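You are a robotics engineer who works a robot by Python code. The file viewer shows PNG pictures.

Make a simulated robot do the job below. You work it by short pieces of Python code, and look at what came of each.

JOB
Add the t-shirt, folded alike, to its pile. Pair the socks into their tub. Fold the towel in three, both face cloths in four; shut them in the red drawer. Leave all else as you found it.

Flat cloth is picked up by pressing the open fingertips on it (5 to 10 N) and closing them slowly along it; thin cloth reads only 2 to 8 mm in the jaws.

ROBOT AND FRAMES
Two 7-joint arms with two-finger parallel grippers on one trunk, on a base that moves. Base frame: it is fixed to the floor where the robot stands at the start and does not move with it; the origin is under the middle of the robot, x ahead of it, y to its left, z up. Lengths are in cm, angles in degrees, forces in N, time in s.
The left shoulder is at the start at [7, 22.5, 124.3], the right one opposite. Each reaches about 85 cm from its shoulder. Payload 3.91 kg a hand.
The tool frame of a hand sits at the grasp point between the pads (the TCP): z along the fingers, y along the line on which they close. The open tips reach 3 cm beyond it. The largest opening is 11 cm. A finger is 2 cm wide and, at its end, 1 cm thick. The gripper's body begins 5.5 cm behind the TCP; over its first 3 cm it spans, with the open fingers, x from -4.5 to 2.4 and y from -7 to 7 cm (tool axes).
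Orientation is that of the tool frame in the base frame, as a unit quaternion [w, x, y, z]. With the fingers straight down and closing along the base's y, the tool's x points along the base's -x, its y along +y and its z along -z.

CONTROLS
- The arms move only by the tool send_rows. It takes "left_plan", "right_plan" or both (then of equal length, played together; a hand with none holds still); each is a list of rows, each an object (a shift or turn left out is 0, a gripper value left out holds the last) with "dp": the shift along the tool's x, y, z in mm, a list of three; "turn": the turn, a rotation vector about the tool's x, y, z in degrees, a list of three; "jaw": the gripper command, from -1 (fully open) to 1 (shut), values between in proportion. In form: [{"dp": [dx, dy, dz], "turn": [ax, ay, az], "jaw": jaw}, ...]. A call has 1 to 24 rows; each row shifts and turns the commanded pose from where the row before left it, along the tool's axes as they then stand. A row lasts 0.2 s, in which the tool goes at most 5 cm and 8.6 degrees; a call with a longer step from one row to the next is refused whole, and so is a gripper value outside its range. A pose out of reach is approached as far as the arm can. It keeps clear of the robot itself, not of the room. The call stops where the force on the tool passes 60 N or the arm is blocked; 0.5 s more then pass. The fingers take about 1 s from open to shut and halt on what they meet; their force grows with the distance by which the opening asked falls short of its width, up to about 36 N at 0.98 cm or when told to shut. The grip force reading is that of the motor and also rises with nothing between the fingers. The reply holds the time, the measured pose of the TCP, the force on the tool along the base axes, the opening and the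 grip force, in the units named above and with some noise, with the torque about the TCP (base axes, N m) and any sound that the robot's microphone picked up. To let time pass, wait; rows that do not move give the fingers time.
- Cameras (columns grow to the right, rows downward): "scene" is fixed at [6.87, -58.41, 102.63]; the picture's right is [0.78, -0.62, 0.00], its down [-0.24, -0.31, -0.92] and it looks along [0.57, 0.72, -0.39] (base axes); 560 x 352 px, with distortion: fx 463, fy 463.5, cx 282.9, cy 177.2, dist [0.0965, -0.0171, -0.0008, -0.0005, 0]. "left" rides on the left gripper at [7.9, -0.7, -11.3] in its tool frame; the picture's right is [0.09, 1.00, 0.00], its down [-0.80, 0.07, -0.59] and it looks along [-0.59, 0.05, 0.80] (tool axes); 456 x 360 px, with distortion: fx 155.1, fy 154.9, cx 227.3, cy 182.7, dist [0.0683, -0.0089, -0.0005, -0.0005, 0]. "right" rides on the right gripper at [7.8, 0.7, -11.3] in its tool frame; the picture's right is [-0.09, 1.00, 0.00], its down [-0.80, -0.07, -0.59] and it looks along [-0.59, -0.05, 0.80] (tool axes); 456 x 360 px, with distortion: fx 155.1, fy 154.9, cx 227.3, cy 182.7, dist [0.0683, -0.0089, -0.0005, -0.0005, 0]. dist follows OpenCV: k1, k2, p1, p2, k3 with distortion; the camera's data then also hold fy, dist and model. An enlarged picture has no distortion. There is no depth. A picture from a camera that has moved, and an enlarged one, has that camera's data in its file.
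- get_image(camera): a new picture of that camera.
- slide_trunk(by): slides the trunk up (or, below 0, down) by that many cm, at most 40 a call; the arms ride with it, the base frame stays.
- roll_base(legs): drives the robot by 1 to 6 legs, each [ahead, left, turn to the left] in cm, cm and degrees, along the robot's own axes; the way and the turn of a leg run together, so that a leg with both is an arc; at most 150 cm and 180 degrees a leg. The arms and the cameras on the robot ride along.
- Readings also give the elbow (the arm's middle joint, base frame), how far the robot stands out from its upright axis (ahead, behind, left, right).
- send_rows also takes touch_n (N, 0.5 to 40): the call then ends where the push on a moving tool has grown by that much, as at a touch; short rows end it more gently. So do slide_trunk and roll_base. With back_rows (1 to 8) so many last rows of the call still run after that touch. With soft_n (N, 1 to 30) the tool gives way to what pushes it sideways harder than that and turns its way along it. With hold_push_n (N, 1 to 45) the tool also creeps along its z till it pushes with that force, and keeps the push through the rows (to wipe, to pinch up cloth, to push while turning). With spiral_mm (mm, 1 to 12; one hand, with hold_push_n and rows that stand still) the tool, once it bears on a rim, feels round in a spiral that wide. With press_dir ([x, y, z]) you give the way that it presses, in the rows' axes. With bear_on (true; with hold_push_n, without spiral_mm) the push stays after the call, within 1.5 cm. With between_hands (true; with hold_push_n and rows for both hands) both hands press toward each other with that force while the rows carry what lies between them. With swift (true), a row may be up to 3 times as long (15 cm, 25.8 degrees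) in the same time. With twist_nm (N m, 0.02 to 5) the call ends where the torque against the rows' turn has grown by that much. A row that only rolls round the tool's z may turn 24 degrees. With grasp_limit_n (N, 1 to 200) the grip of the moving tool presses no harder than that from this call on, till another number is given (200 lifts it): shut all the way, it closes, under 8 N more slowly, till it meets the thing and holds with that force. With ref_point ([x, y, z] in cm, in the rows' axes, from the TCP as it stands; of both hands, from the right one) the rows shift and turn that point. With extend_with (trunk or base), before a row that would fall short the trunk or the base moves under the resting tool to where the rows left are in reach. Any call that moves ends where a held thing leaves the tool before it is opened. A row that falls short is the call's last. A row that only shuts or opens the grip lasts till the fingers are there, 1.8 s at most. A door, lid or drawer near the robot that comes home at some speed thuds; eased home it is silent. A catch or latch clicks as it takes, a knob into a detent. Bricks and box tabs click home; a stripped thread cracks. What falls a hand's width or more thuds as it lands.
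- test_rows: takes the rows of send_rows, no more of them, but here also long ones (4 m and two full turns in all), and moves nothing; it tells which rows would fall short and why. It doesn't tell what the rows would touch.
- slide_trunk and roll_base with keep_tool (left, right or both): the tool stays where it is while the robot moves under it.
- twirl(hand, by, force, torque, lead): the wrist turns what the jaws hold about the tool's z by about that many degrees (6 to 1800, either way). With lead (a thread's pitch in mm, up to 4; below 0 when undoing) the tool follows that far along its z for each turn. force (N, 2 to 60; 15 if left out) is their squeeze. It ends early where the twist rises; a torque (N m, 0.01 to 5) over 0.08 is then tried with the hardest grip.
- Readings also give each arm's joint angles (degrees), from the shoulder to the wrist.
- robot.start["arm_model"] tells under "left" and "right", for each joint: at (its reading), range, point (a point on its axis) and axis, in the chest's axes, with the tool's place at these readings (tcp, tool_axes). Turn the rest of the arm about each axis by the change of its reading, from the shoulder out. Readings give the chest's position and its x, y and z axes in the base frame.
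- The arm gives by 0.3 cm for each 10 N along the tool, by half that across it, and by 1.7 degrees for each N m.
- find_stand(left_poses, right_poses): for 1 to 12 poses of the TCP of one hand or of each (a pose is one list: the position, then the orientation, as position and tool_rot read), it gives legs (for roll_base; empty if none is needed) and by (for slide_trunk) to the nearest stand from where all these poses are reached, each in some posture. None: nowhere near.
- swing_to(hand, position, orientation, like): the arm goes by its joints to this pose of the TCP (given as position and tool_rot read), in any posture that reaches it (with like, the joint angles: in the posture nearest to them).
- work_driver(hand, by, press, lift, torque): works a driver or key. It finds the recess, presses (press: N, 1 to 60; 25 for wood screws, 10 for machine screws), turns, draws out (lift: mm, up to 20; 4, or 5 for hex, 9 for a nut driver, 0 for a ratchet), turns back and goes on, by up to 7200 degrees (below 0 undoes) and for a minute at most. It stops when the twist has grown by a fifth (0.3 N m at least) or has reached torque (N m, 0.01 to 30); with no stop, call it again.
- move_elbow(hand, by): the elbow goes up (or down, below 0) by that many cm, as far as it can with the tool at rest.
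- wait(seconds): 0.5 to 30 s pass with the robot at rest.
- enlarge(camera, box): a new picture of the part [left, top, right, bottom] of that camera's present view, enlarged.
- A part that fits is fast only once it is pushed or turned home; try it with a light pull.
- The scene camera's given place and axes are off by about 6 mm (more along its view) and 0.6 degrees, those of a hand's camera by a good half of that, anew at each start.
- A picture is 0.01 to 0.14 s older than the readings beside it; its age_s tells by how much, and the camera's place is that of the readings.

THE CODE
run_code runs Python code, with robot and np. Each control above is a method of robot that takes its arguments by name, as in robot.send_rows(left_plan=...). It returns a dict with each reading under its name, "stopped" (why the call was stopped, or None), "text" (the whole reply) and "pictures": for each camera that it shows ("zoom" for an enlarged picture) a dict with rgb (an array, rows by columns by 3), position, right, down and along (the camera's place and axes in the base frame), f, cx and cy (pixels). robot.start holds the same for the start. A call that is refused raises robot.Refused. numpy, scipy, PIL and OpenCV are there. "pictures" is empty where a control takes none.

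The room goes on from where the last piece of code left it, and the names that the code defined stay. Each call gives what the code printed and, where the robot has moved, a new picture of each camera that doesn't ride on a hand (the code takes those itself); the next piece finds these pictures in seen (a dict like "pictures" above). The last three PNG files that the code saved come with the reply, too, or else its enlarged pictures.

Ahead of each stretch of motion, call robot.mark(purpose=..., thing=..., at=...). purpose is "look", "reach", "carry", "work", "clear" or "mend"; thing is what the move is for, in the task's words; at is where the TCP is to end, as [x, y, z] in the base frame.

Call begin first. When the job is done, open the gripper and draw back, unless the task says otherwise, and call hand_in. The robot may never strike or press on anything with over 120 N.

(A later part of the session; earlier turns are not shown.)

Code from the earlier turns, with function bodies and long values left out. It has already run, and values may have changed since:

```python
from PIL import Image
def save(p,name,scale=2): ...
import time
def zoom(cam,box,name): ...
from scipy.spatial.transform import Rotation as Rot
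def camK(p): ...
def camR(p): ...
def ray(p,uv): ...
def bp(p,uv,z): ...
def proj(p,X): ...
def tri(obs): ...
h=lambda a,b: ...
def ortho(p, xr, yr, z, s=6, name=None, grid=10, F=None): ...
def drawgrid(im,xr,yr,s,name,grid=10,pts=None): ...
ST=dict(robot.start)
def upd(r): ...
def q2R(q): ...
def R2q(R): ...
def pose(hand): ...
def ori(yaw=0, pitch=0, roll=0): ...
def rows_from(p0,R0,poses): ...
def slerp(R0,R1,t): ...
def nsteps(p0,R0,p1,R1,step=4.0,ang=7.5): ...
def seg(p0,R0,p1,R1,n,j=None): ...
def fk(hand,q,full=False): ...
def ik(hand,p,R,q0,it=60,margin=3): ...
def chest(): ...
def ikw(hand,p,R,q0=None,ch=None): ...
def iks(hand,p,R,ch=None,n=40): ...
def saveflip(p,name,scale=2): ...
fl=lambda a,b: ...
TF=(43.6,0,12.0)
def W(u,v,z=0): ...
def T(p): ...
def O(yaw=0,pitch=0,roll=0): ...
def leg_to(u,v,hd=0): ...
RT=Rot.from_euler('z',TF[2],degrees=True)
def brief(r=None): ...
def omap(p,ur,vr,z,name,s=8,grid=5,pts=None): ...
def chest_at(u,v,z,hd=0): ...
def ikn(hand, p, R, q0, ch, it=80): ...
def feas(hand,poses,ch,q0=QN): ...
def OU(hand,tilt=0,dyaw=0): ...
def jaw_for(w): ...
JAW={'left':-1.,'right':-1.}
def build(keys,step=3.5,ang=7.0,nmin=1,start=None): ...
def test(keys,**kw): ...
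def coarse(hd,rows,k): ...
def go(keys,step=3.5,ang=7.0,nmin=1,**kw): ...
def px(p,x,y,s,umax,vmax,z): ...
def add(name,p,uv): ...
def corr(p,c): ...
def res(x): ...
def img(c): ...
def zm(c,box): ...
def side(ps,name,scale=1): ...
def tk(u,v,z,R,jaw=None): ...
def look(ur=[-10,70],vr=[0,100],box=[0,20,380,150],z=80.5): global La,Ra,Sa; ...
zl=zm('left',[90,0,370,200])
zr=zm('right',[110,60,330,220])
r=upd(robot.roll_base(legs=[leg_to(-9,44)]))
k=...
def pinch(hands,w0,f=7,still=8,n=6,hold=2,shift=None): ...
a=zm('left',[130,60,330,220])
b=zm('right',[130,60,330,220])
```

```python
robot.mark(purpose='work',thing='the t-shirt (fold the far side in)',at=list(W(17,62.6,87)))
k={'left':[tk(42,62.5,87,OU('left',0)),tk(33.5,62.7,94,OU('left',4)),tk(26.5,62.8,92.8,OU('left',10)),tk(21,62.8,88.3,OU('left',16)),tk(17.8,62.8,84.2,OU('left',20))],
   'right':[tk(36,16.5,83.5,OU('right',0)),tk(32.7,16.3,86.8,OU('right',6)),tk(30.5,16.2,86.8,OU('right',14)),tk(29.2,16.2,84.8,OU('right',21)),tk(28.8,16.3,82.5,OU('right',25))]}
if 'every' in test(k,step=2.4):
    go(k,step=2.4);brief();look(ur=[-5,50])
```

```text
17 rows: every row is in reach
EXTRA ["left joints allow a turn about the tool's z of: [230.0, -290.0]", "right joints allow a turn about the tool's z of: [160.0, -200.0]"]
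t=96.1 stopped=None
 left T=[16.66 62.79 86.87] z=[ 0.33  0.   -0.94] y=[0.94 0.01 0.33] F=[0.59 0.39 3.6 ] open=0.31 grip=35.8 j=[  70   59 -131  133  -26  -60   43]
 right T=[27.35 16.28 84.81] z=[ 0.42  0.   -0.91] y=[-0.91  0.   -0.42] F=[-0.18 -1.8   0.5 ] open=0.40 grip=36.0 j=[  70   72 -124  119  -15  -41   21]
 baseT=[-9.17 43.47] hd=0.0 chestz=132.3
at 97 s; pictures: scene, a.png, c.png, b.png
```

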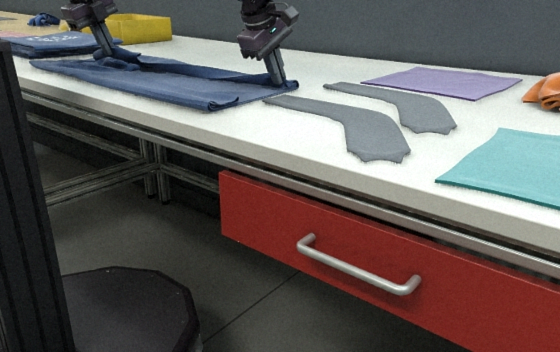

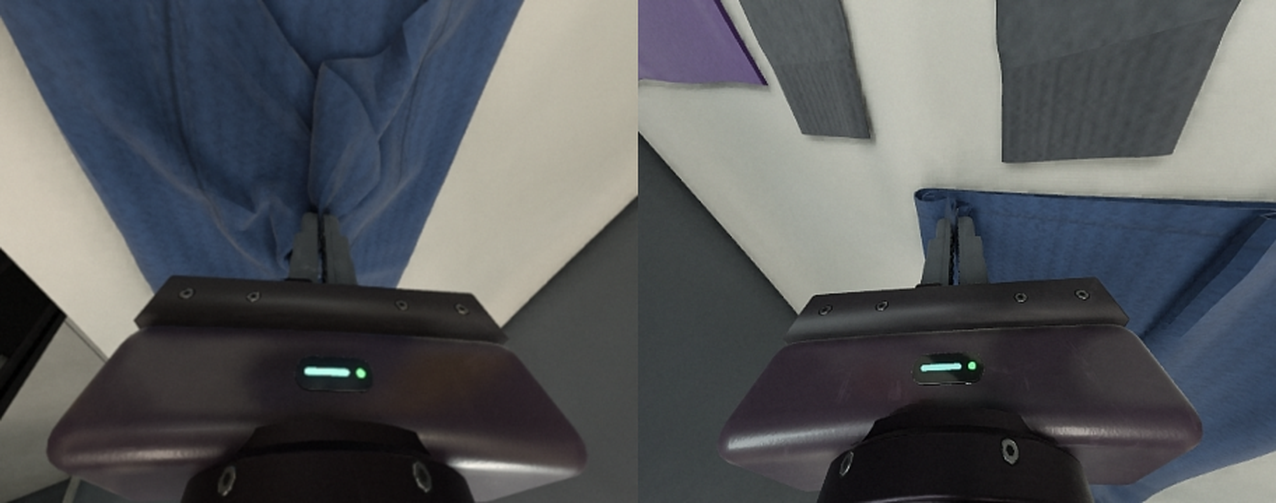

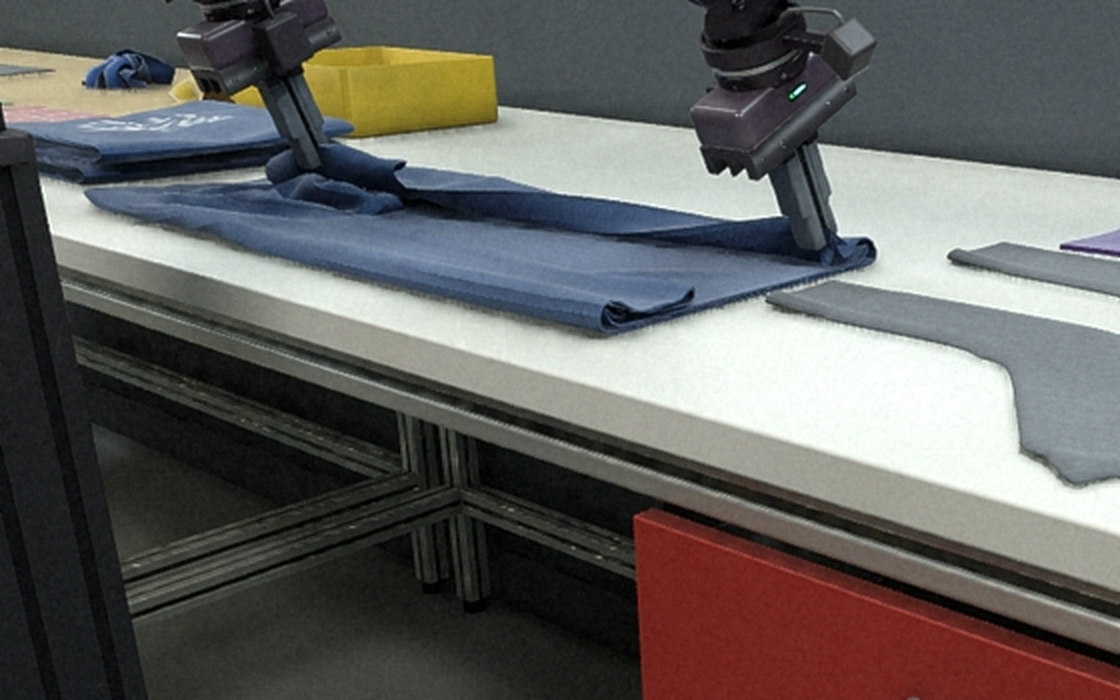

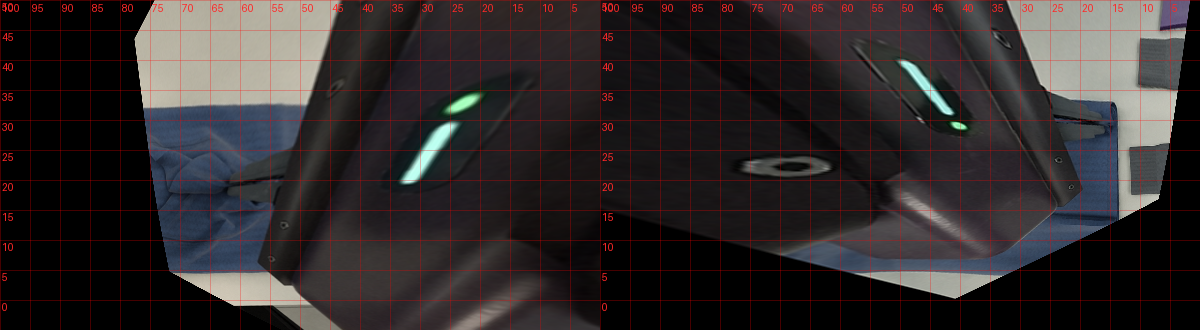

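```python
robot.mark(purpose='clear',thing='the t-shirt (far flap)',at=list(W(18,72,107)))
k={'left':[tk(17.4,62.8,84.5,OU('left',20),jaw_for(2.5)),tk(16,62.8,85.2,OU('left',17),jaw_for(4)),tk(13.5,63.5,87.5,OU('left',10),jaw_for(4.6))],
   'right':[tk(28.3,16.3,82.8,OU('right',25),jaw_for(2.5)),tk(26.4,16.3,83.0,OU('right',22),jaw_for(4)),tk(22,16.4,83.4,OU('right',15),jaw_for(4.6))]}
k2={'left':[(15,67,96,OU('left',0)),(19,72,107,OU('left',0))],'right':[(20,20,95,OU('right',4)),(20,28,107,OU('right',0))]}
go(k,step=1.1)
if 'every' in test(k2): go(k2)
brief()
zl=zm('left',[90,0,370,200]);zr=zm('right',[110,0,350,200])
omap(zl,[-4,42],[38,92],81,'a.png',15);omap(zr,[-4,42],[5,55],81,'b.png',15);save(zm('scene',[0,20,340,150]),'c.png')
```

```text
EXTRA ["left joints allow a turn about the tool's z of: [250.0, -110.0]", "right joints allow a turn about the tool's z of: [140.0, -210.0]"]
7 rows: left hand would fall short: row 5, 6, 7 (row 5: joint 4, 5 at its end (1 is at the shoulder); short by 2.0 cm and 0.0 degrees; the last pose is in reach with the trunk moved by 5.0 cm; with extend_with the robot looks for a place from which the rows are in reach)
t=98.5 stopped=None
 left T=[12.94 63.42 90.5 ] z=[ 0.18  0.   -0.98] y=[ 0.98 -0.    0.18] F=[ 1.95 -0.93 -0.4 ] open=4.49 grip=0.1 j=[  68   62 -118  140  -58  -52   66]
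 right T=[21.19 16.35 86.32] z=[ 0.26 -0.   -0.97] y=[-0.97 -0.   -0.26] F=[-1.47  0.31 -0.3 ] open=4.44 grip=0.0 j=[  71   76 -122  126  -32  -40   30]
 baseT=[-9.17 43.48] hd=0.0 chestz=132.2
at 98 s; pictures: scene, a.png, b.png, c.png
```

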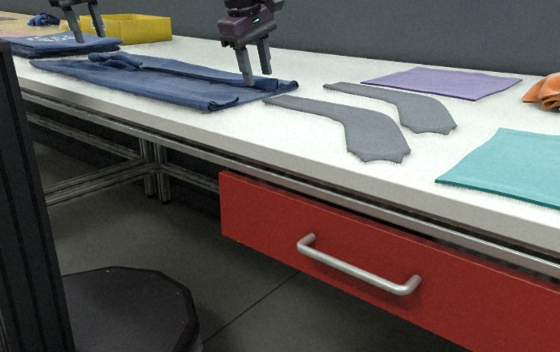

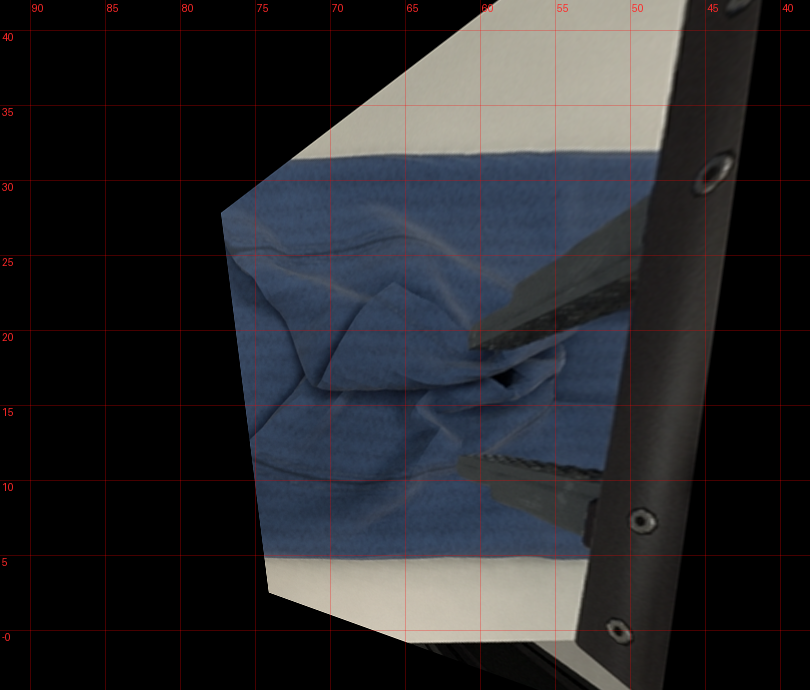

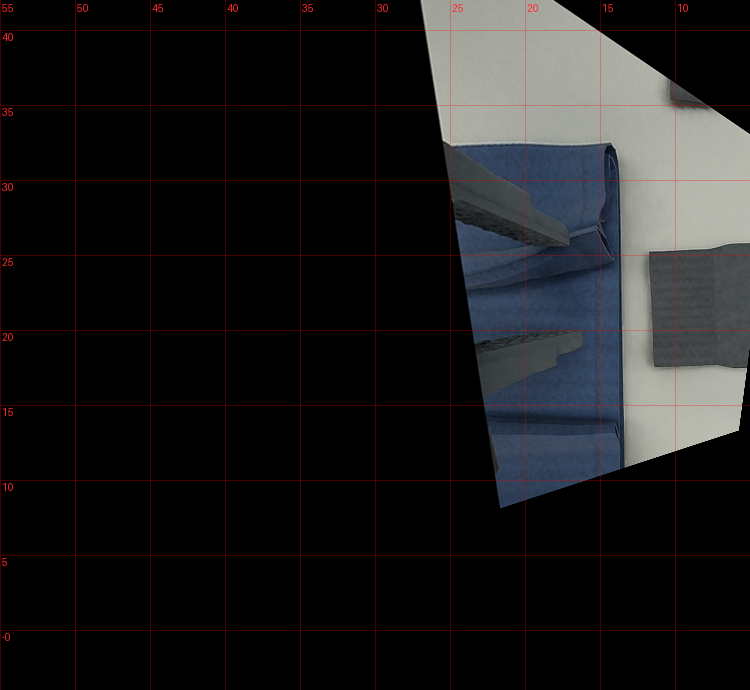

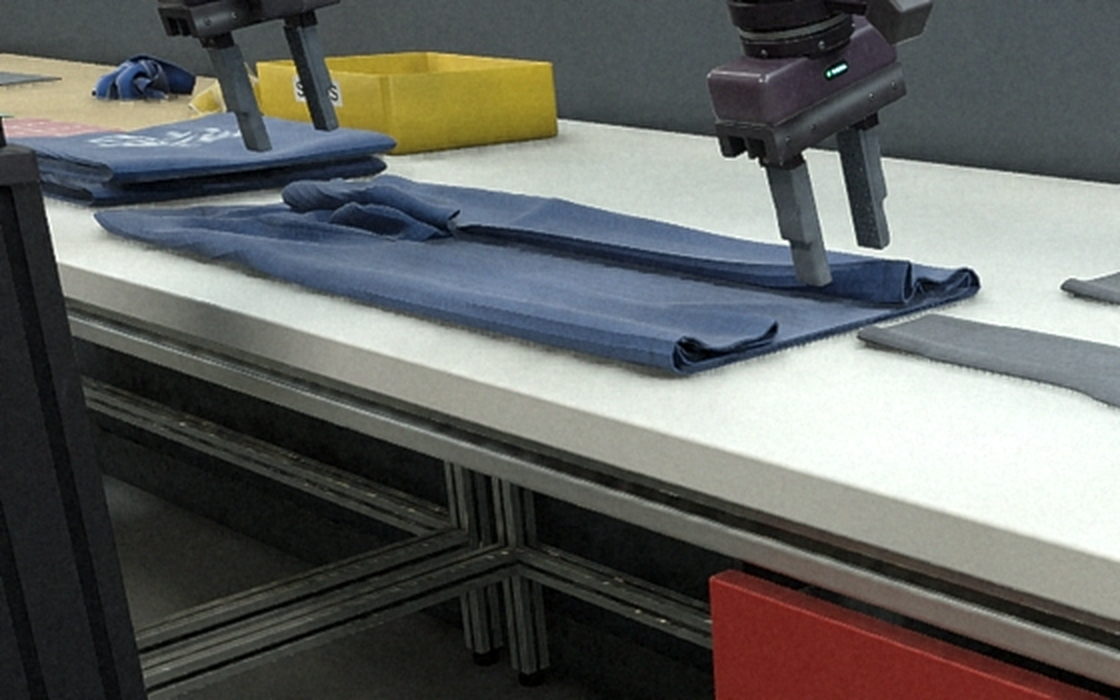

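```python
import re
def pair(uc,vc,z,phi,tilt=0,hs=10.2,jaw=None):
    Rz=Rot.from_euler('z',phi,degrees=True);d=Rz.apply([0,hs,0])
    return {'left':tk(uc+d[0],vc+d[1],z,Rz*OU('left',tilt),jaw),'right':tk(uc-d[0],vc-d[1],z,Rz*OU('right',tilt),jaw)}
def pk(lst): return {hd:[p[hd] for p in lst] for hd in('left','right')}
def vtest(stand,keys,lead=None):
    """test keys as if the robot stood at stand=(u,v,hd,chestz); returns failing key indices"""
    b=ST['robot x, y, heading'];cz=ST['chest position'][2]
    Rv=Rot.from_euler('z',stand[2]+TF[2],degrees=True);Rb=Rot.from_euler('z',b[2],degrees=True);M=Rb*Rv.inv()
    pl={}
    for hd,ks in keys.items():
        ps=[]
        s=1 if hd=='left' else -1
        ps.append((np.array([b[0],b[1],cz])+Rb.apply([42,s*18,-40]),Rb*RT.inv()*OU(hd,0),None))
        for k in ks:
            ps.append((np.array([b[0],b[1],cz])+M.apply(W(*k[:3])-W(stand[0],stand[1],stand[3])),M*k[3],None))
        pl[hd+'_plan']=rows_from(*pose(hd),ps)
    t=robot.test_rows(**pl)['text']
    if 'every' in t: return 'ok'
    return '; '.join('%s %s (%s)'%(m[0],[int(x)-2 for x in m[1].split(',')],m[2][:45]) for m in re.findall(r'(left|right) hand would fall short: row ([\d, ]+) \(row \d+: ([^;]*;[^;]*)',t)) or t
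H=[pair(18.7,16,80.3,-90,-8),pair(18.7,30,95,-90,0),pair(18.7,42,106,-90,5),pair(18.7,54,106,-90,10),pair(18.7,66,96,-90,18),pair(18.7,78,84,-90,25)]
t0=time.time()
for hd_ in(-20,-40,-55):
  for bu in(-14,-22):
    for bv in(45,58,70):
        print((bu,bv,hd_),vtest((bu,bv,hd_,138),pk(H[:4])))
print(time.time()-t0)
```

```text
(-14, 45, -20) left [0, 1] (the arm would meet the robot's body; short by); right [2, 3] (joint 5, 7 at its end (1 is at the shoulder);)
(-14, 58, -20) left [0, 1] (the arm would meet the robot's body; short by); right [2, 3] (joint 5, 7 at its end (1 is at the shoulder);)
(-14, 70, -20) left [0, 1, 2] (the arm would meet the robot's body; short by); right [3] (joint 5, 7 at its end (1 is at the shoulder);)
(-22, 45, -20) left [0, 1] (the arm would meet the robot's body; short by); right [2, 3] (joint 5, 7 at its end (1 is at the shoulder);)
(-22, 58, -20) left [0, 1] (the arm would meet the robot's body; short by); right [3] (joint 5, 7 at its end (1 is at the shoulder);)
(-22, 70, -20) left [0, 1, 2] (the arm would meet the robot's body; short by)
(-14, 45, -40) right [2, 3] (joint 5, 7 at its end (1 is at the shoulder);)
(-14, 58, -40) left [0, 1] (the arm would meet the robot's body; short by); right [3] (joint 5, 7 at its end (1 is at the shoulder);)
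(-14, 70, -40) left [0, 1] (the arm would meet the robot's body; short by)
(-22, 45, -40) left [0] (joint 3 at its end (1 is at the shoulder); sh); right [2, 3] (the arm would meet the robot's body; short by)
(-22, 58, -40) left [0, 1] (joint 3 at its end (1 is at the shoulder); sh); right [3] (the arm would meet the robot's body; short by)
(-22, 70, -40) left [0, 1] (joint 3 at its end (1 is at the shoulder); sh)
(-14, 45, -55) left [3] (joint 4, 5 at its end (1 is at the shoulder);); right [2, 3] (the arm would meet the robot's body; short by)
(-14, 58, -55) left [0] (joint 3 at its end (1 is at the shoulder); sh); right [3] (the arm would meet the robot's body; short by)
(-14, 70, -55) left [0, 1] (joint 3 at its end (1 is at the shoulder); sh)
(-22, 45, -55) right [2, 3] (the arm would meet the robot's body; short by)
(-22, 58, -55) left [0, 1] (joint 3 at its end (1 is at the shoulder); sh); right [3] (the arm would meet the robot's body; short by)
(-22, 70, -55) left [0, 1] (joint 3 at its end (1 is at the shoulder); sh); right [0, 1, 3] (joint 3 at its end (1 is at the shoulder); sh)
10.736290693283081
at 98 s; pictures: scene
```

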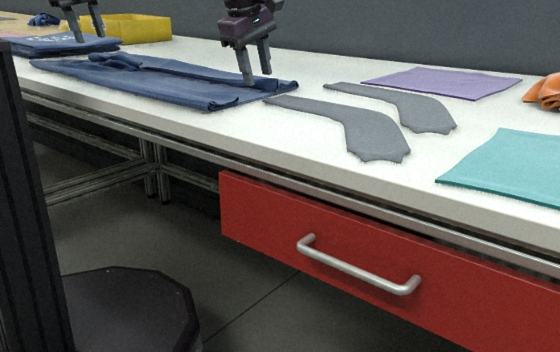

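```python
dvs=np.array([-30,-35,-40,-45,-50,-55,-60]);dvs2=np.array([-30,-25,-20,-15,-10,-5,0,5,10,15])
def span(hd_,bu,cz,z,tilt,phi=-90,uc=18.7,sg=1):
    lo=None;hi=None;out=[]
    for ds in(dvs,dvs2):
        r_=vtest((bu,0,hd_,cz),pk([pair(uc,sg*d,z,phi,tilt) for d in ds]))
        bad=set(int(x) for m in re.findall(r'\[([-\d, ]+)\]',r_) for x in m.split(','))
        out+=[int(sg*d) for i,d in enumerate(ds) if i not in bad]
    return sorted(set(out))
for hd_ in(-35,-55,-70):
    for z,tilt in((80.3,-8),(95,10),(108,25),(84,25)):
        print(hd_,z,tilt,span(hd_,-13,140,z,tilt))
```

```text
-35 80.3 -8 [-25, -20, -15, -10, -5, 0, 5]
-35 95 10 [-40, -35, -30, -25, -20, -15, -10]
-35 108 25 [-50, -45, -40, -35, -30]
-35 84 25 [-40, -35, -30, -25, -20, -15]
-55 80.3 -8 [-35, -30, -25, -20, -15, -10, -5]
-55 95 10 [-50, -45, -40, -35, -30, -25, -20, -15]
-55 108 25 [-60, -55, -50, -45, -40, -35, -30, -25]
-55 84 25 [-50, -45, -40, -35, -30, -25]
-70 80.3 -8 [-35, -30, -25, -20, -15]
-70 95 10 [-60, -55, -50, -45, -40, -35, -30, -25, -20]
-70 108 25 [-60, -55, -50, -45, -40, -35]
-70 84 25 [-55, -50, -45, -40, -35, -30, -20]
at 98 s; pictures: scene
```

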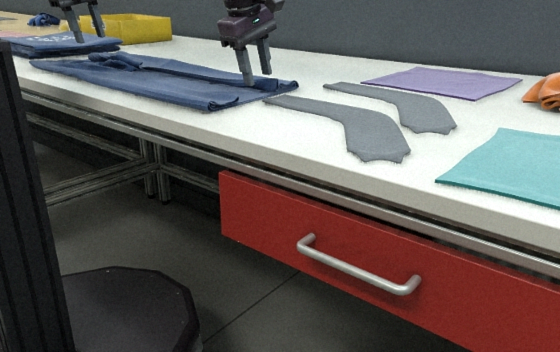

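```python
robot.mark(purpose='reach',thing='the t-shirt (hem corners)',at=list(W(28.7,15,83.5)))
r=upd(robot.slide_trunk(by=8))
r=upd(robot.roll_base(legs=[leg_to(-13,49,-55)]));brief();print(r['stopped'])
k=pk([pair(18.6,17.5,90,-90,-8,10.1,jaw_for(4.6))])
t=test(k)
```

```text
t=103.0 stopped=None
 left T=[15.39 42.11 98.47] z=[ 0.1  -0.15 -0.98] y=[ 0.55 -0.81  0.18] F=[ 0.21 -0.45  0.  ] open=4.49 grip=0.1 j=[  68   62 -118  140  -58  -52   66]
 right T=[-18.81   8.75  94.35] z=[ 0.14 -0.22 -0.97] y=[-0.55  0.8  -0.26] F=[ 0.06  1.73 -0.7 ] open=4.44 grip=0.1 j=[  73   76 -124  126  -32  -40   30]
 baseT=[-13.24  49.37] hd=-55.8 chestz=140.2
None
9 rows: every row is in reach
at 103 s; pictures: scene
```

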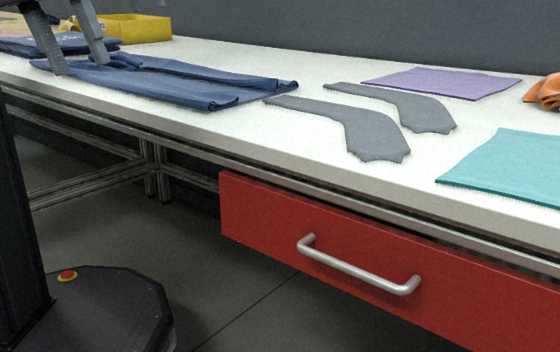

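```python
La=img('left');omap(La,[-4,52],[20,100],81,'t.png',10)
go(k);brief()
zl=zm('left',[90,20,370,220]);zr=zm('right',[90,20,370,220])
a=ortho(zl,[0,40],[5,30],80.8,20,F=TF);b=ortho(zr,[0,40],[5,30],80.8,20,F=TF)
drawgrid(a,[0,40],[5,30],20,'t0.bmp',5);drawgrid(b,[0,40],[5,30],20,'t1.bmp',5)
Image.fromarray(np.concatenate([np.array(Image.open('t%d.bmp'%i)) for i in(0,1)],1)).save('a.png')
save(zm('scene',[190,50,320,130]),'c.png')
```

```text
EXTRA ["left joints allow a turn about the tool's z of: [200.0, -170.0]", "right joints allow a turn about the tool's z of: [80.0, -300.0]"]
t=105.4 stopped=None
 left T=[28.71 17.19 93.04] z=[ 0.    0.14 -0.99] y=[ 0.01 -0.99 -0.14] F=[ 1.68 -0.77  2.1 ] open=4.49 grip=0.1 j=[  77   22 -110   67  -70    0   14]
 right T=[ 8.5  17.22 93.05] z=[ 0.    0.14 -0.99] y=[0.   0.99 0.14] F=[-1.75  0.88 -0.5 ] open=4.44 grip=0.1 j=[  67   15 -100   84  -69  -13  101]
 baseT=[-13.24  49.37] hd=-55.8 chestz=140.2
at 105 s; pictures: scene, t.png, a.png, c.png
```

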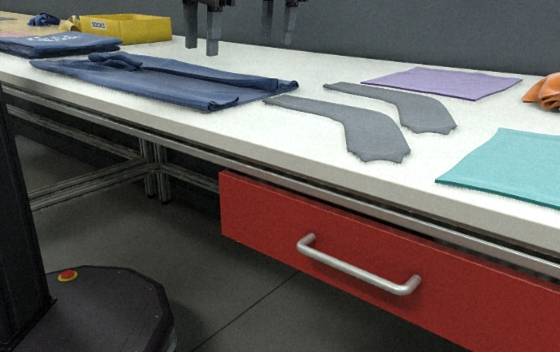

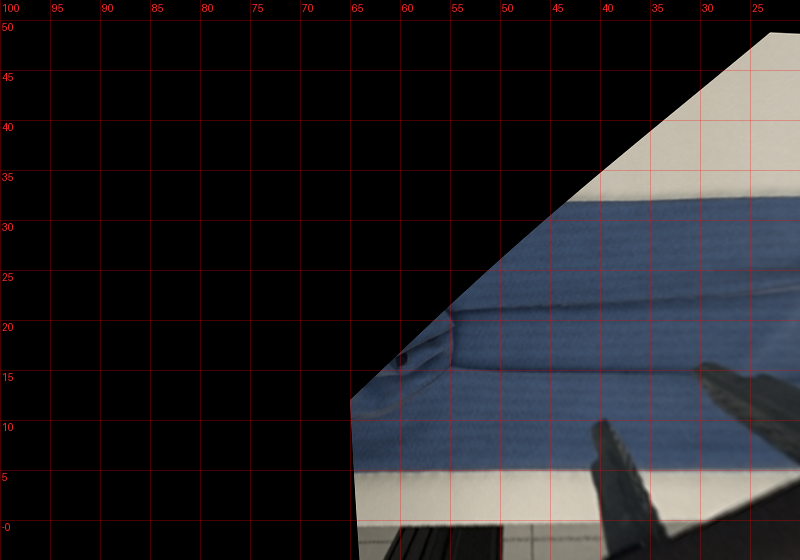

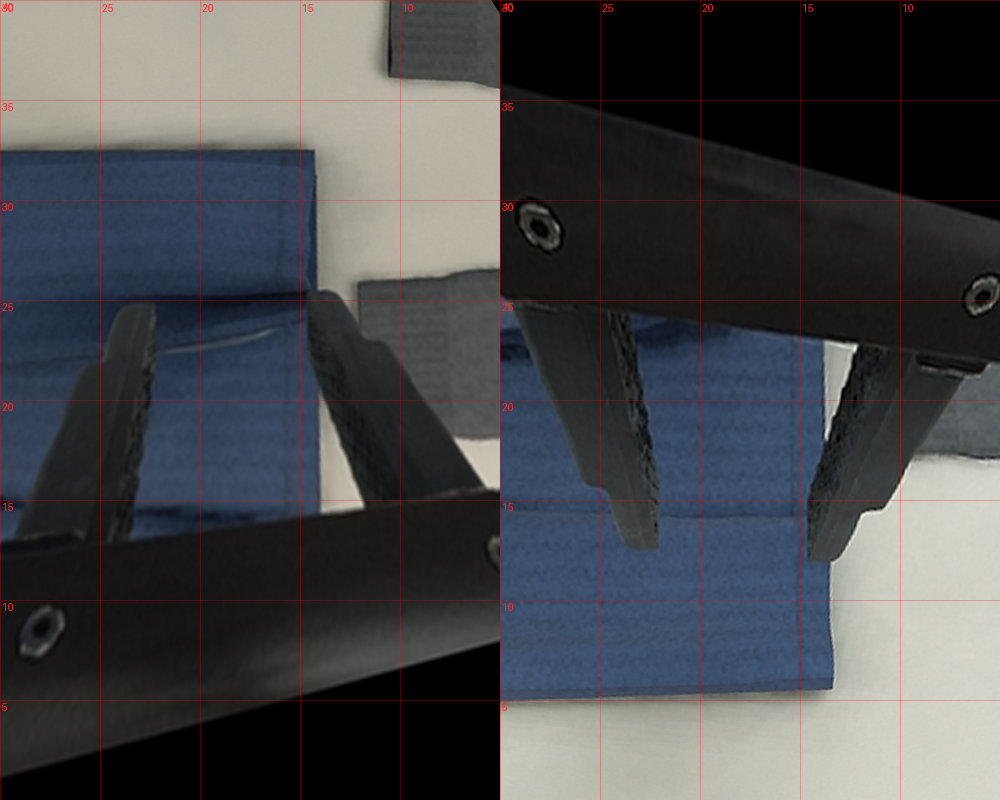

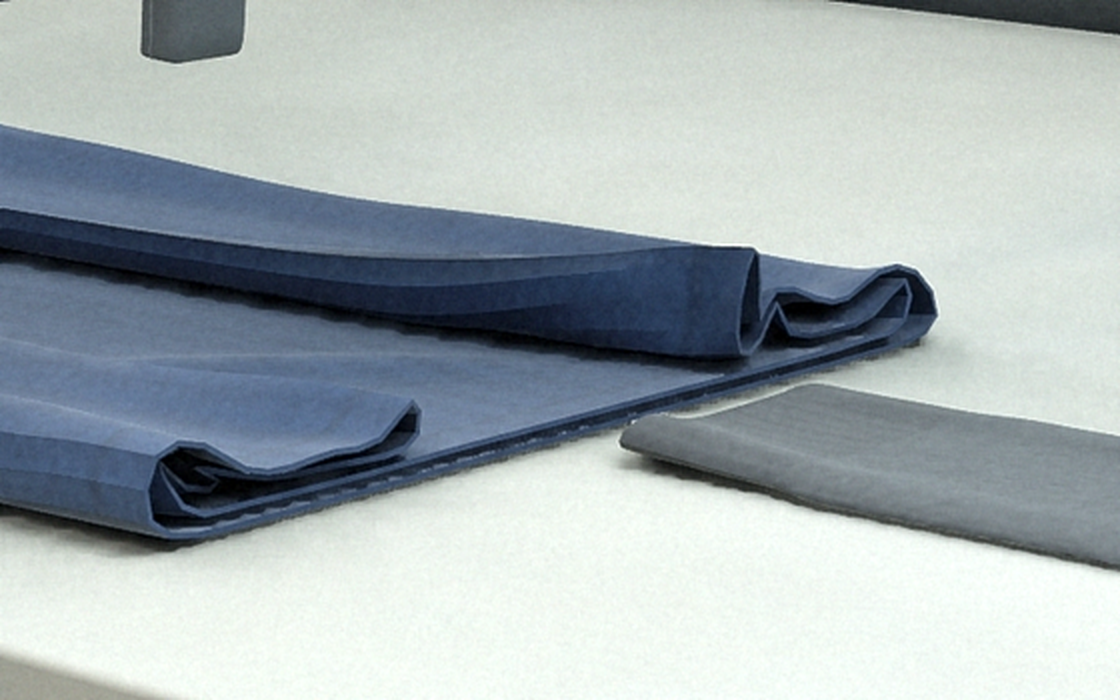

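```python
Rz=Rot.from_euler('z',-90,degrees=True)
k={'left':[tk(29,15.3,81.3,Rz*OU('left',-7),jaw_for(4.4))],'right':[tk(9.4,14.7,81.3,Rz*OU('right',-7),jaw_for(4.4))]}
if 'every' in test(k):
    go(k,step=3)
    pinch(['left','right'],4.4,f=7,still=6,shift={'left':(0,1.6),'right':(0,1.6)})
    a=zm('left',[130,60,330,220]);b=zm('right',[130,60,330,220]);side([a,b],'a.png',1.4);save(zm('scene',[190,50,320,130]),'c.png')
```

```text
3 rows: every row is in reach
EXTRA ["left joints allow a turn about the tool's z of: [200.0, -320.0]", "right joints allow a turn about the tool's z of: [200.0, -290.0]"]
[]
t=110.8 stopped=None
 left T=[28.89 16.47 83.35] z=[ 0.    0.12 -0.99] y=[-0.   -0.99 -0.12] F=[ 0.15 -2.18  6.3 ] open=0.40 grip=35.9 j=[  65   11 -114   44  -59    2    4]
 right T=[ 9.4  15.8  83.48] z=[ 0.    0.12 -0.99] y=[0.   0.99 0.12] F=[-1.55 -2.02  6.1 ] open=0.33 grip=36.3 j=[  58    8 -105   63  -59  -13   88]
 baseT=[-13.25  49.36] hd=-55.9 chestz=140.2
at 112 s; pictures: scene, a.png, c.png
```

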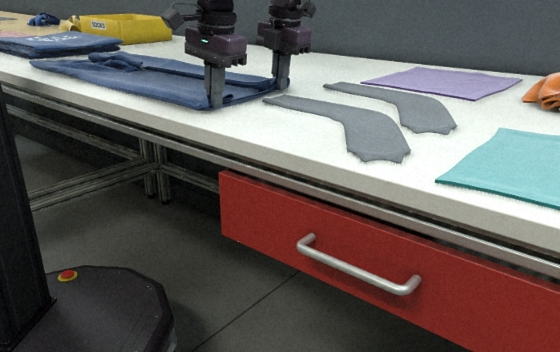

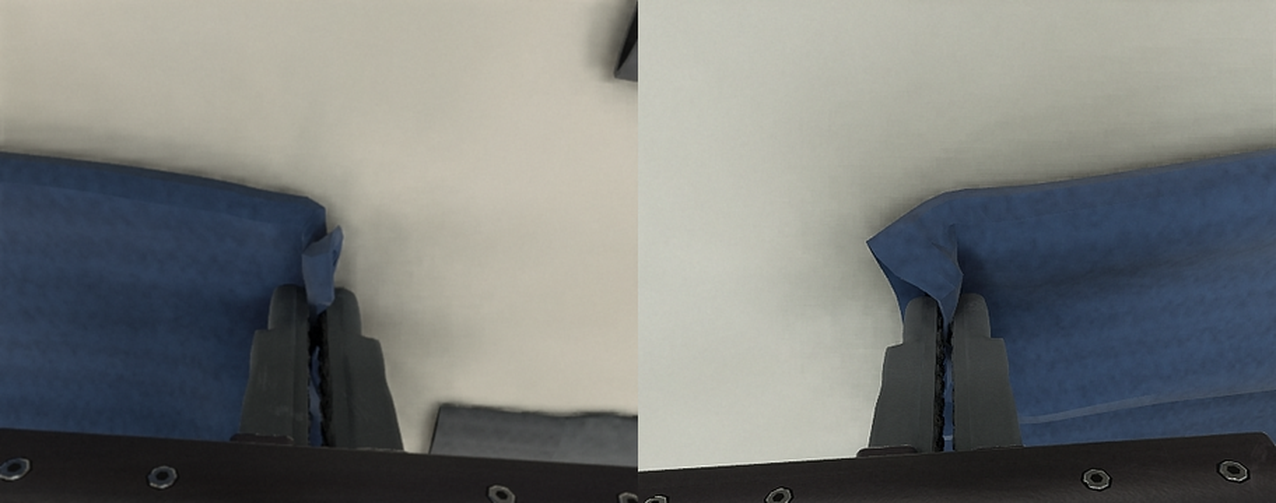

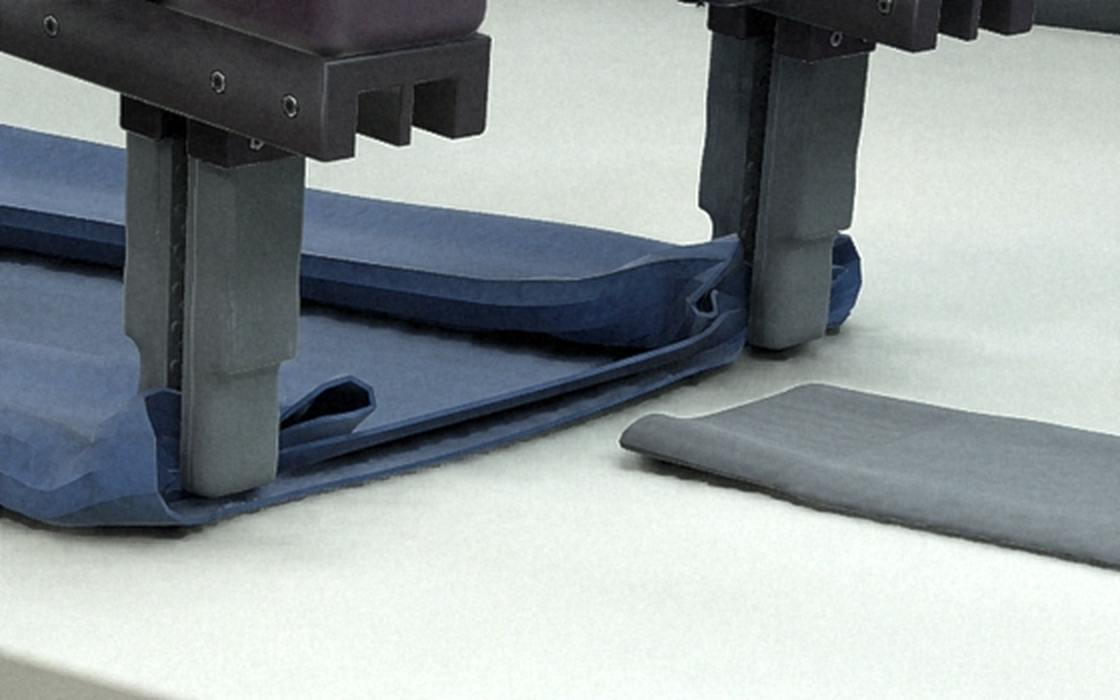

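```python
robot.mark(purpose='work',thing='the t-shirt (fold the hem up to the collar)',at=list(W(28.9,25,112)))
k=pk([pair(19.15,21,88,-90,0,9.85),pair(19.1,24.5,99,-90,12,9.9),pair(19.0,24,109.5,-90,22,9.9)])
if 'every' in test(k,step=2.4):
    go(k,step=2.4);brief()
    La=img('left');Ra=img('right');side([La,Ra],'a.png',1.4);save(img('scene'),'c.png')
```

```text
13 rows: every row is in reach
EXTRA ["left joints allow a turn about the tool's z of: [190.0, -150.0]", "right joints allow a turn about the tool's z of: [10.0, -120.0]"]
t=116.1 stopped=None
 left T=[ 29.05  25.13 112.07] z=[-0.   -0.37 -0.93] y=[ 0.   -0.93  0.37] F=[ 1.17 -0.76  1.1 ] open=0.40 grip=36.0 j=[ 90  70 -98 126 -63 -12  19]
 right T=[  9.09  25.21 112.04] z=[-0.   -0.37 -0.93] y=[-0.01  0.93 -0.37] F=[ 0.36  0.74 -0.9 ] open=0.33 grip=36.3 j=[ 108  -13 -107  110  -84    1  155]
 baseT=[-13.24  49.37] hd=-55.8 chestz=140.2
at 116 s; pictures: scene, a.png, c.png
```

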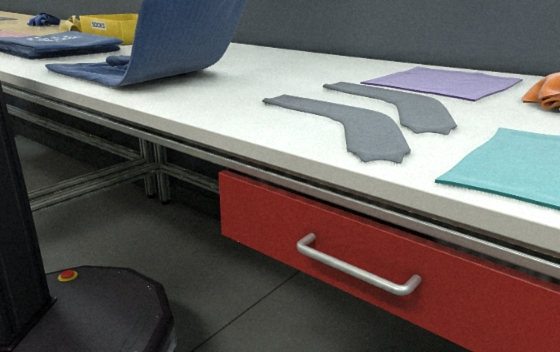

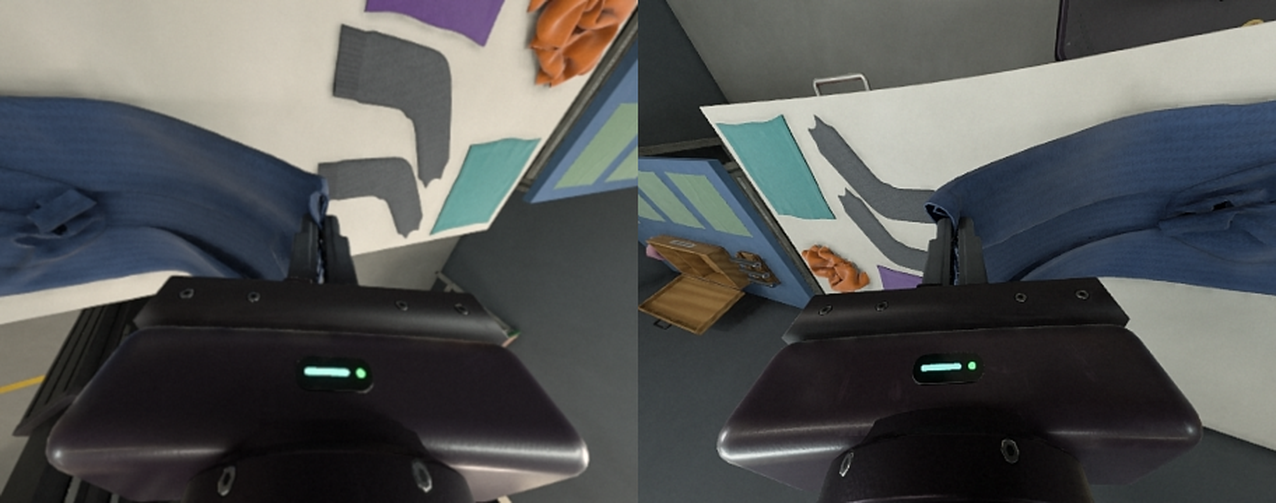

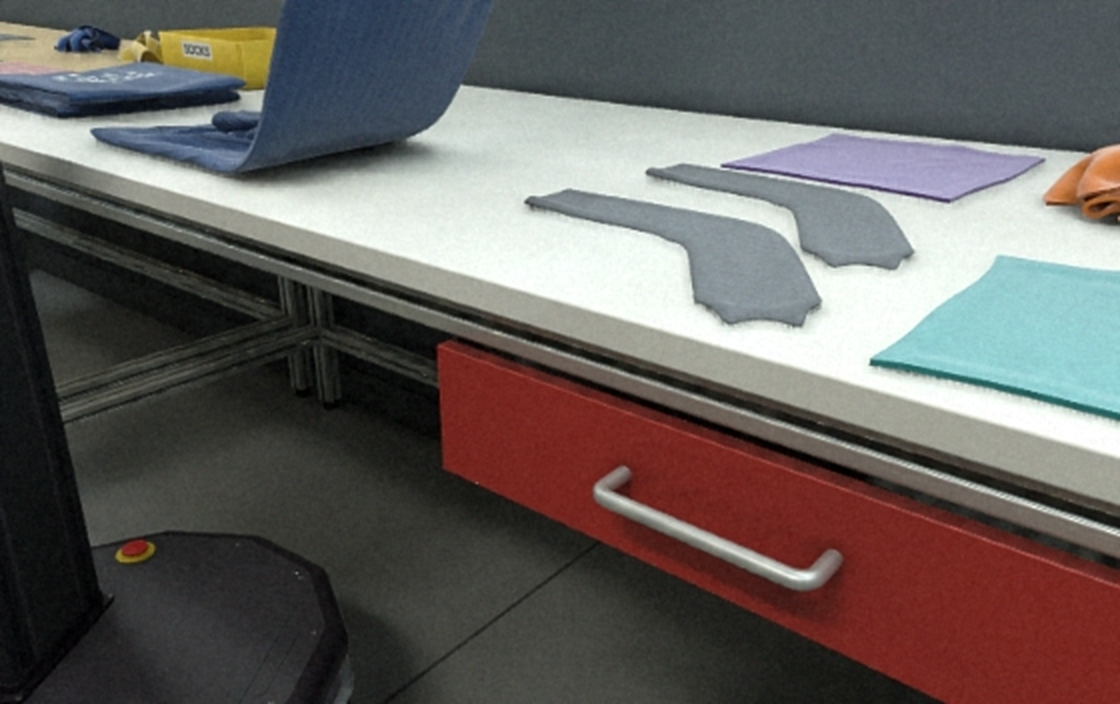

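```python
zs=zm('scene',[35,45,155,100]);save(zs,'c.png')
omap(La,[-4,42],[30,90],80.8,'a.png',12);omap(Ra,[-4,42],[30,90],80.8,'b.png',12)
print(T(bp(img('scene'),[(45.5,65.5)],80.9)))
for bv in(82,86,90):
  for tl_ in(15,25):
    print(bv,tl_,vtest((-13,bv,-55.8,140.2),pk([pair(19,24,109.5,-90,22),pair(19,37,110.5,-90,22),pair(18.6,50,99,-90,22),pair(18.3,58,91,-90,tl_),pair(18.3,64.5,84,-90,tl_),pair(18.3,65,80.5,-90,12)])))
```

```text
[ 6.74 75.11 80.9 ]
82 15 ok
82 25 right [4, 5] (the arm would meet the robot's body; short by)
86 15 ok
86 25 right [4] (the arm would meet the robot's body; short by)
90 15 left [0] (joint 3 at its end (1 is at the shoulder); sh)
90 25 left [0] (joint 3 at its end (1 is at the shoulder); sh)
at 116 s; pictures: scene, c.png, a.png, b.png
```

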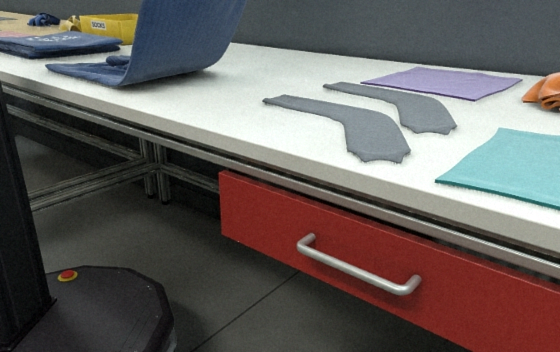

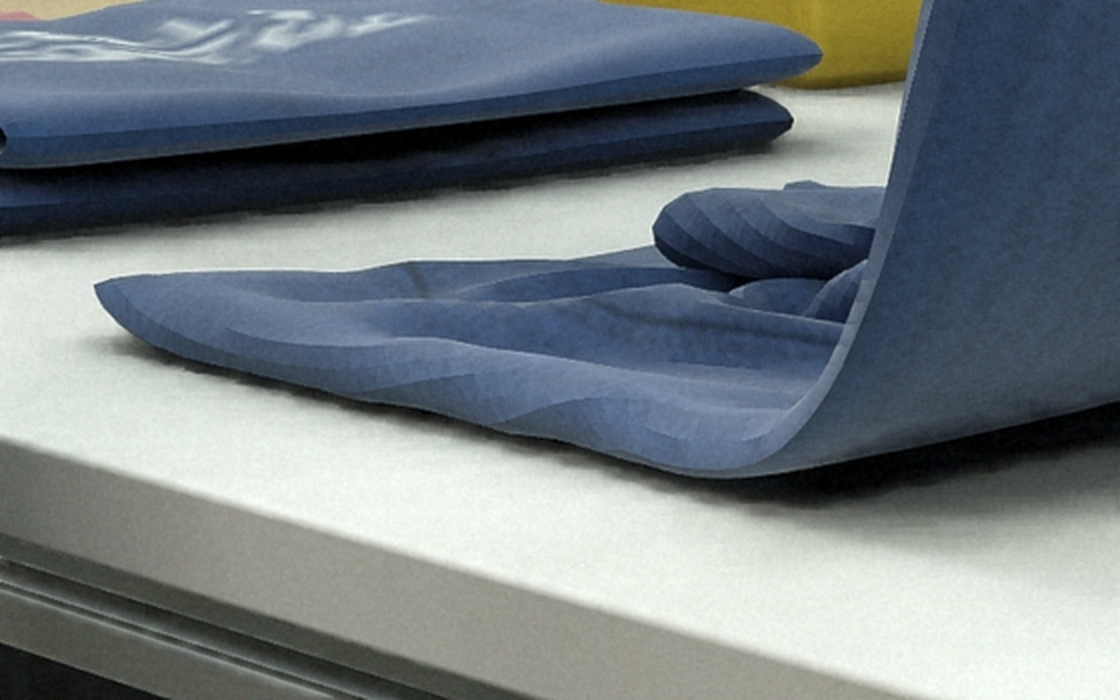

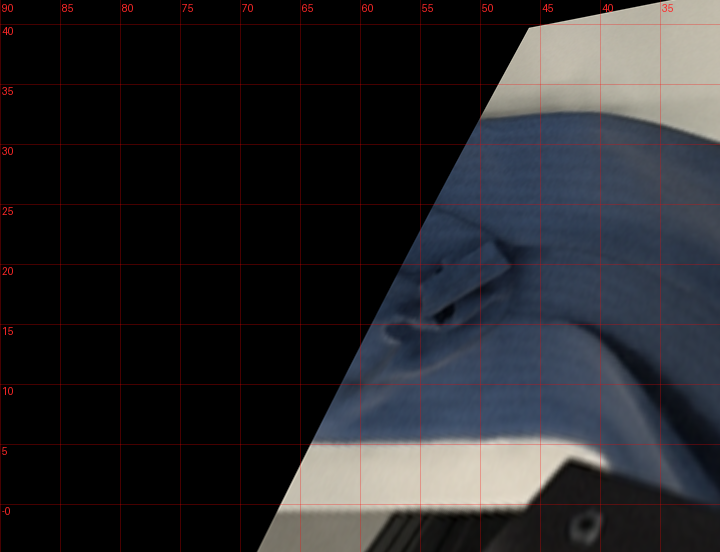

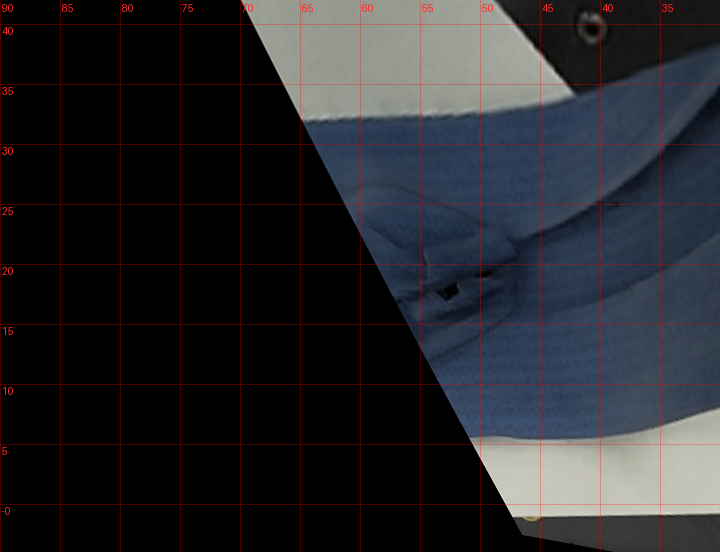

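```python
r=upd(robot.roll_base(legs=[leg_to(-13.4,62.4,-55.8)]));print(r['stopped'])
r=upd(robot.roll_base(legs=[leg_to(-13.4,93,-55.8)],keep_tool='both'));print(r['stopped']);brief()
La=img('left');Ra=img('right');side([La,Ra],'a.png',1.4)
omap(La,[-4,42],[30,95],80.8,'b.png',12);omap(Ra,[-4,42],[30,95],80.8,'c.png',12)
```

```text
None
None
t=124.9 stopped=None
 left T=[ 28.15  37.73 112.03] z=[-0.   -0.37 -0.93] y=[-0.   -0.93  0.37] F=[ 0.21 -0.45  0.7 ] open=0.40 grip=36.3 j=[ 90  11 -98  52 -62   2   9]
 right T=[  8.12  38.09 111.98] z=[-0.01 -0.37 -0.93] y=[ 0.    0.93 -0.37] F=[-1.03  0.42 -3.4 ] open=0.33 grip=35.6 j=[ 110   16 -125   90  -67   -2  106]
 baseT=[-13.13  92.56] hd=-56.3 chestz=140.3
at 125 s; pictures: scene, a.png, b.png, c.png
```

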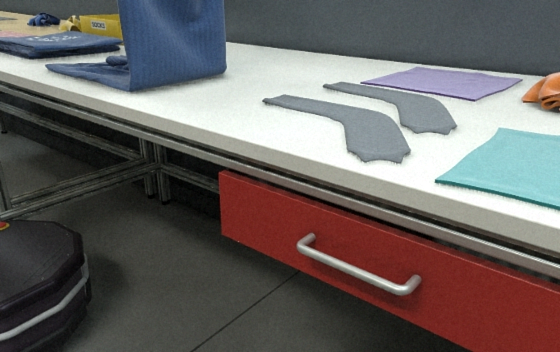

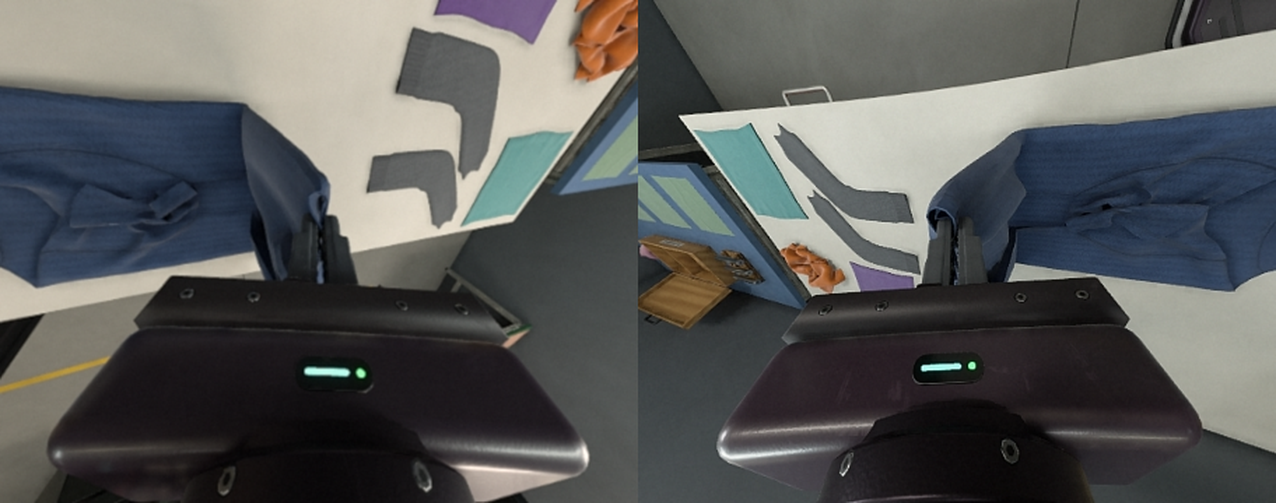

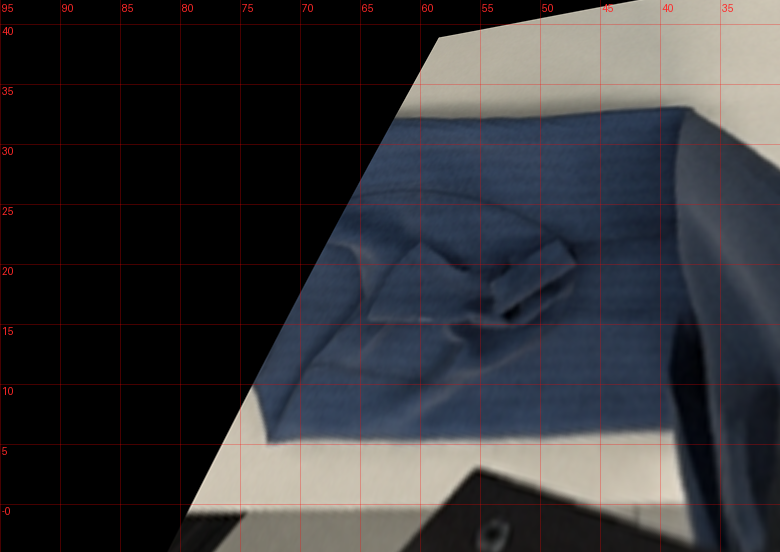

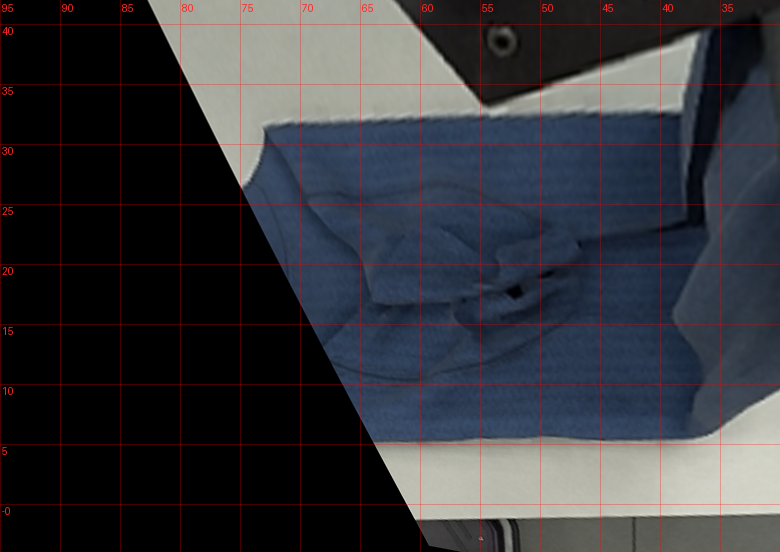

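```python
k=pk([pair(18.3,44.5,108,-90,22,9.9),pair(18.4,55,99,-90,22,9.9),pair(18.45,64,90,-90,20,9.9),pair(18.45,70,82.8,-90,18,9.85)])
if 'every' in test(k,step=2.4):
    go(k,step=2.4);brief()
    La=img('left');Ra=img('right');side([La,Ra],'a.png',1.4);save(zm('scene',[20,25,220,125]),'c.png')
```

```text
19 rows: every row is in reach
EXTRA ["left joints allow a turn about the tool's z of: [180.0, -290.0]", "right joints allow a turn about the tool's z of: [220.0, -30.0]"]
t=130.2 stopped=None
 left T=[28.32 71.05 85.66] z=[ 0.   -0.31 -0.95] y=[ 0.   -0.95  0.31] F=[ 2.86 -1.94  2.8 ] open=0.40 grip=36.4 j=[  61   54 -114   98  -24  -22   -4]
 right T=[ 8.71 70.9  85.59] z=[ 0.   -0.31 -0.95] y=[-0.    0.95 -0.31] F=[0.02 1.53 1.2 ] open=0.33 grip=36.4 j=[  60  -14 -123   74  -71  -36  131]
 baseT=[-13.13  92.55] hd=-56.3 chestz=140.3
at 130 s; pictures: scene, a.png, c.png
```

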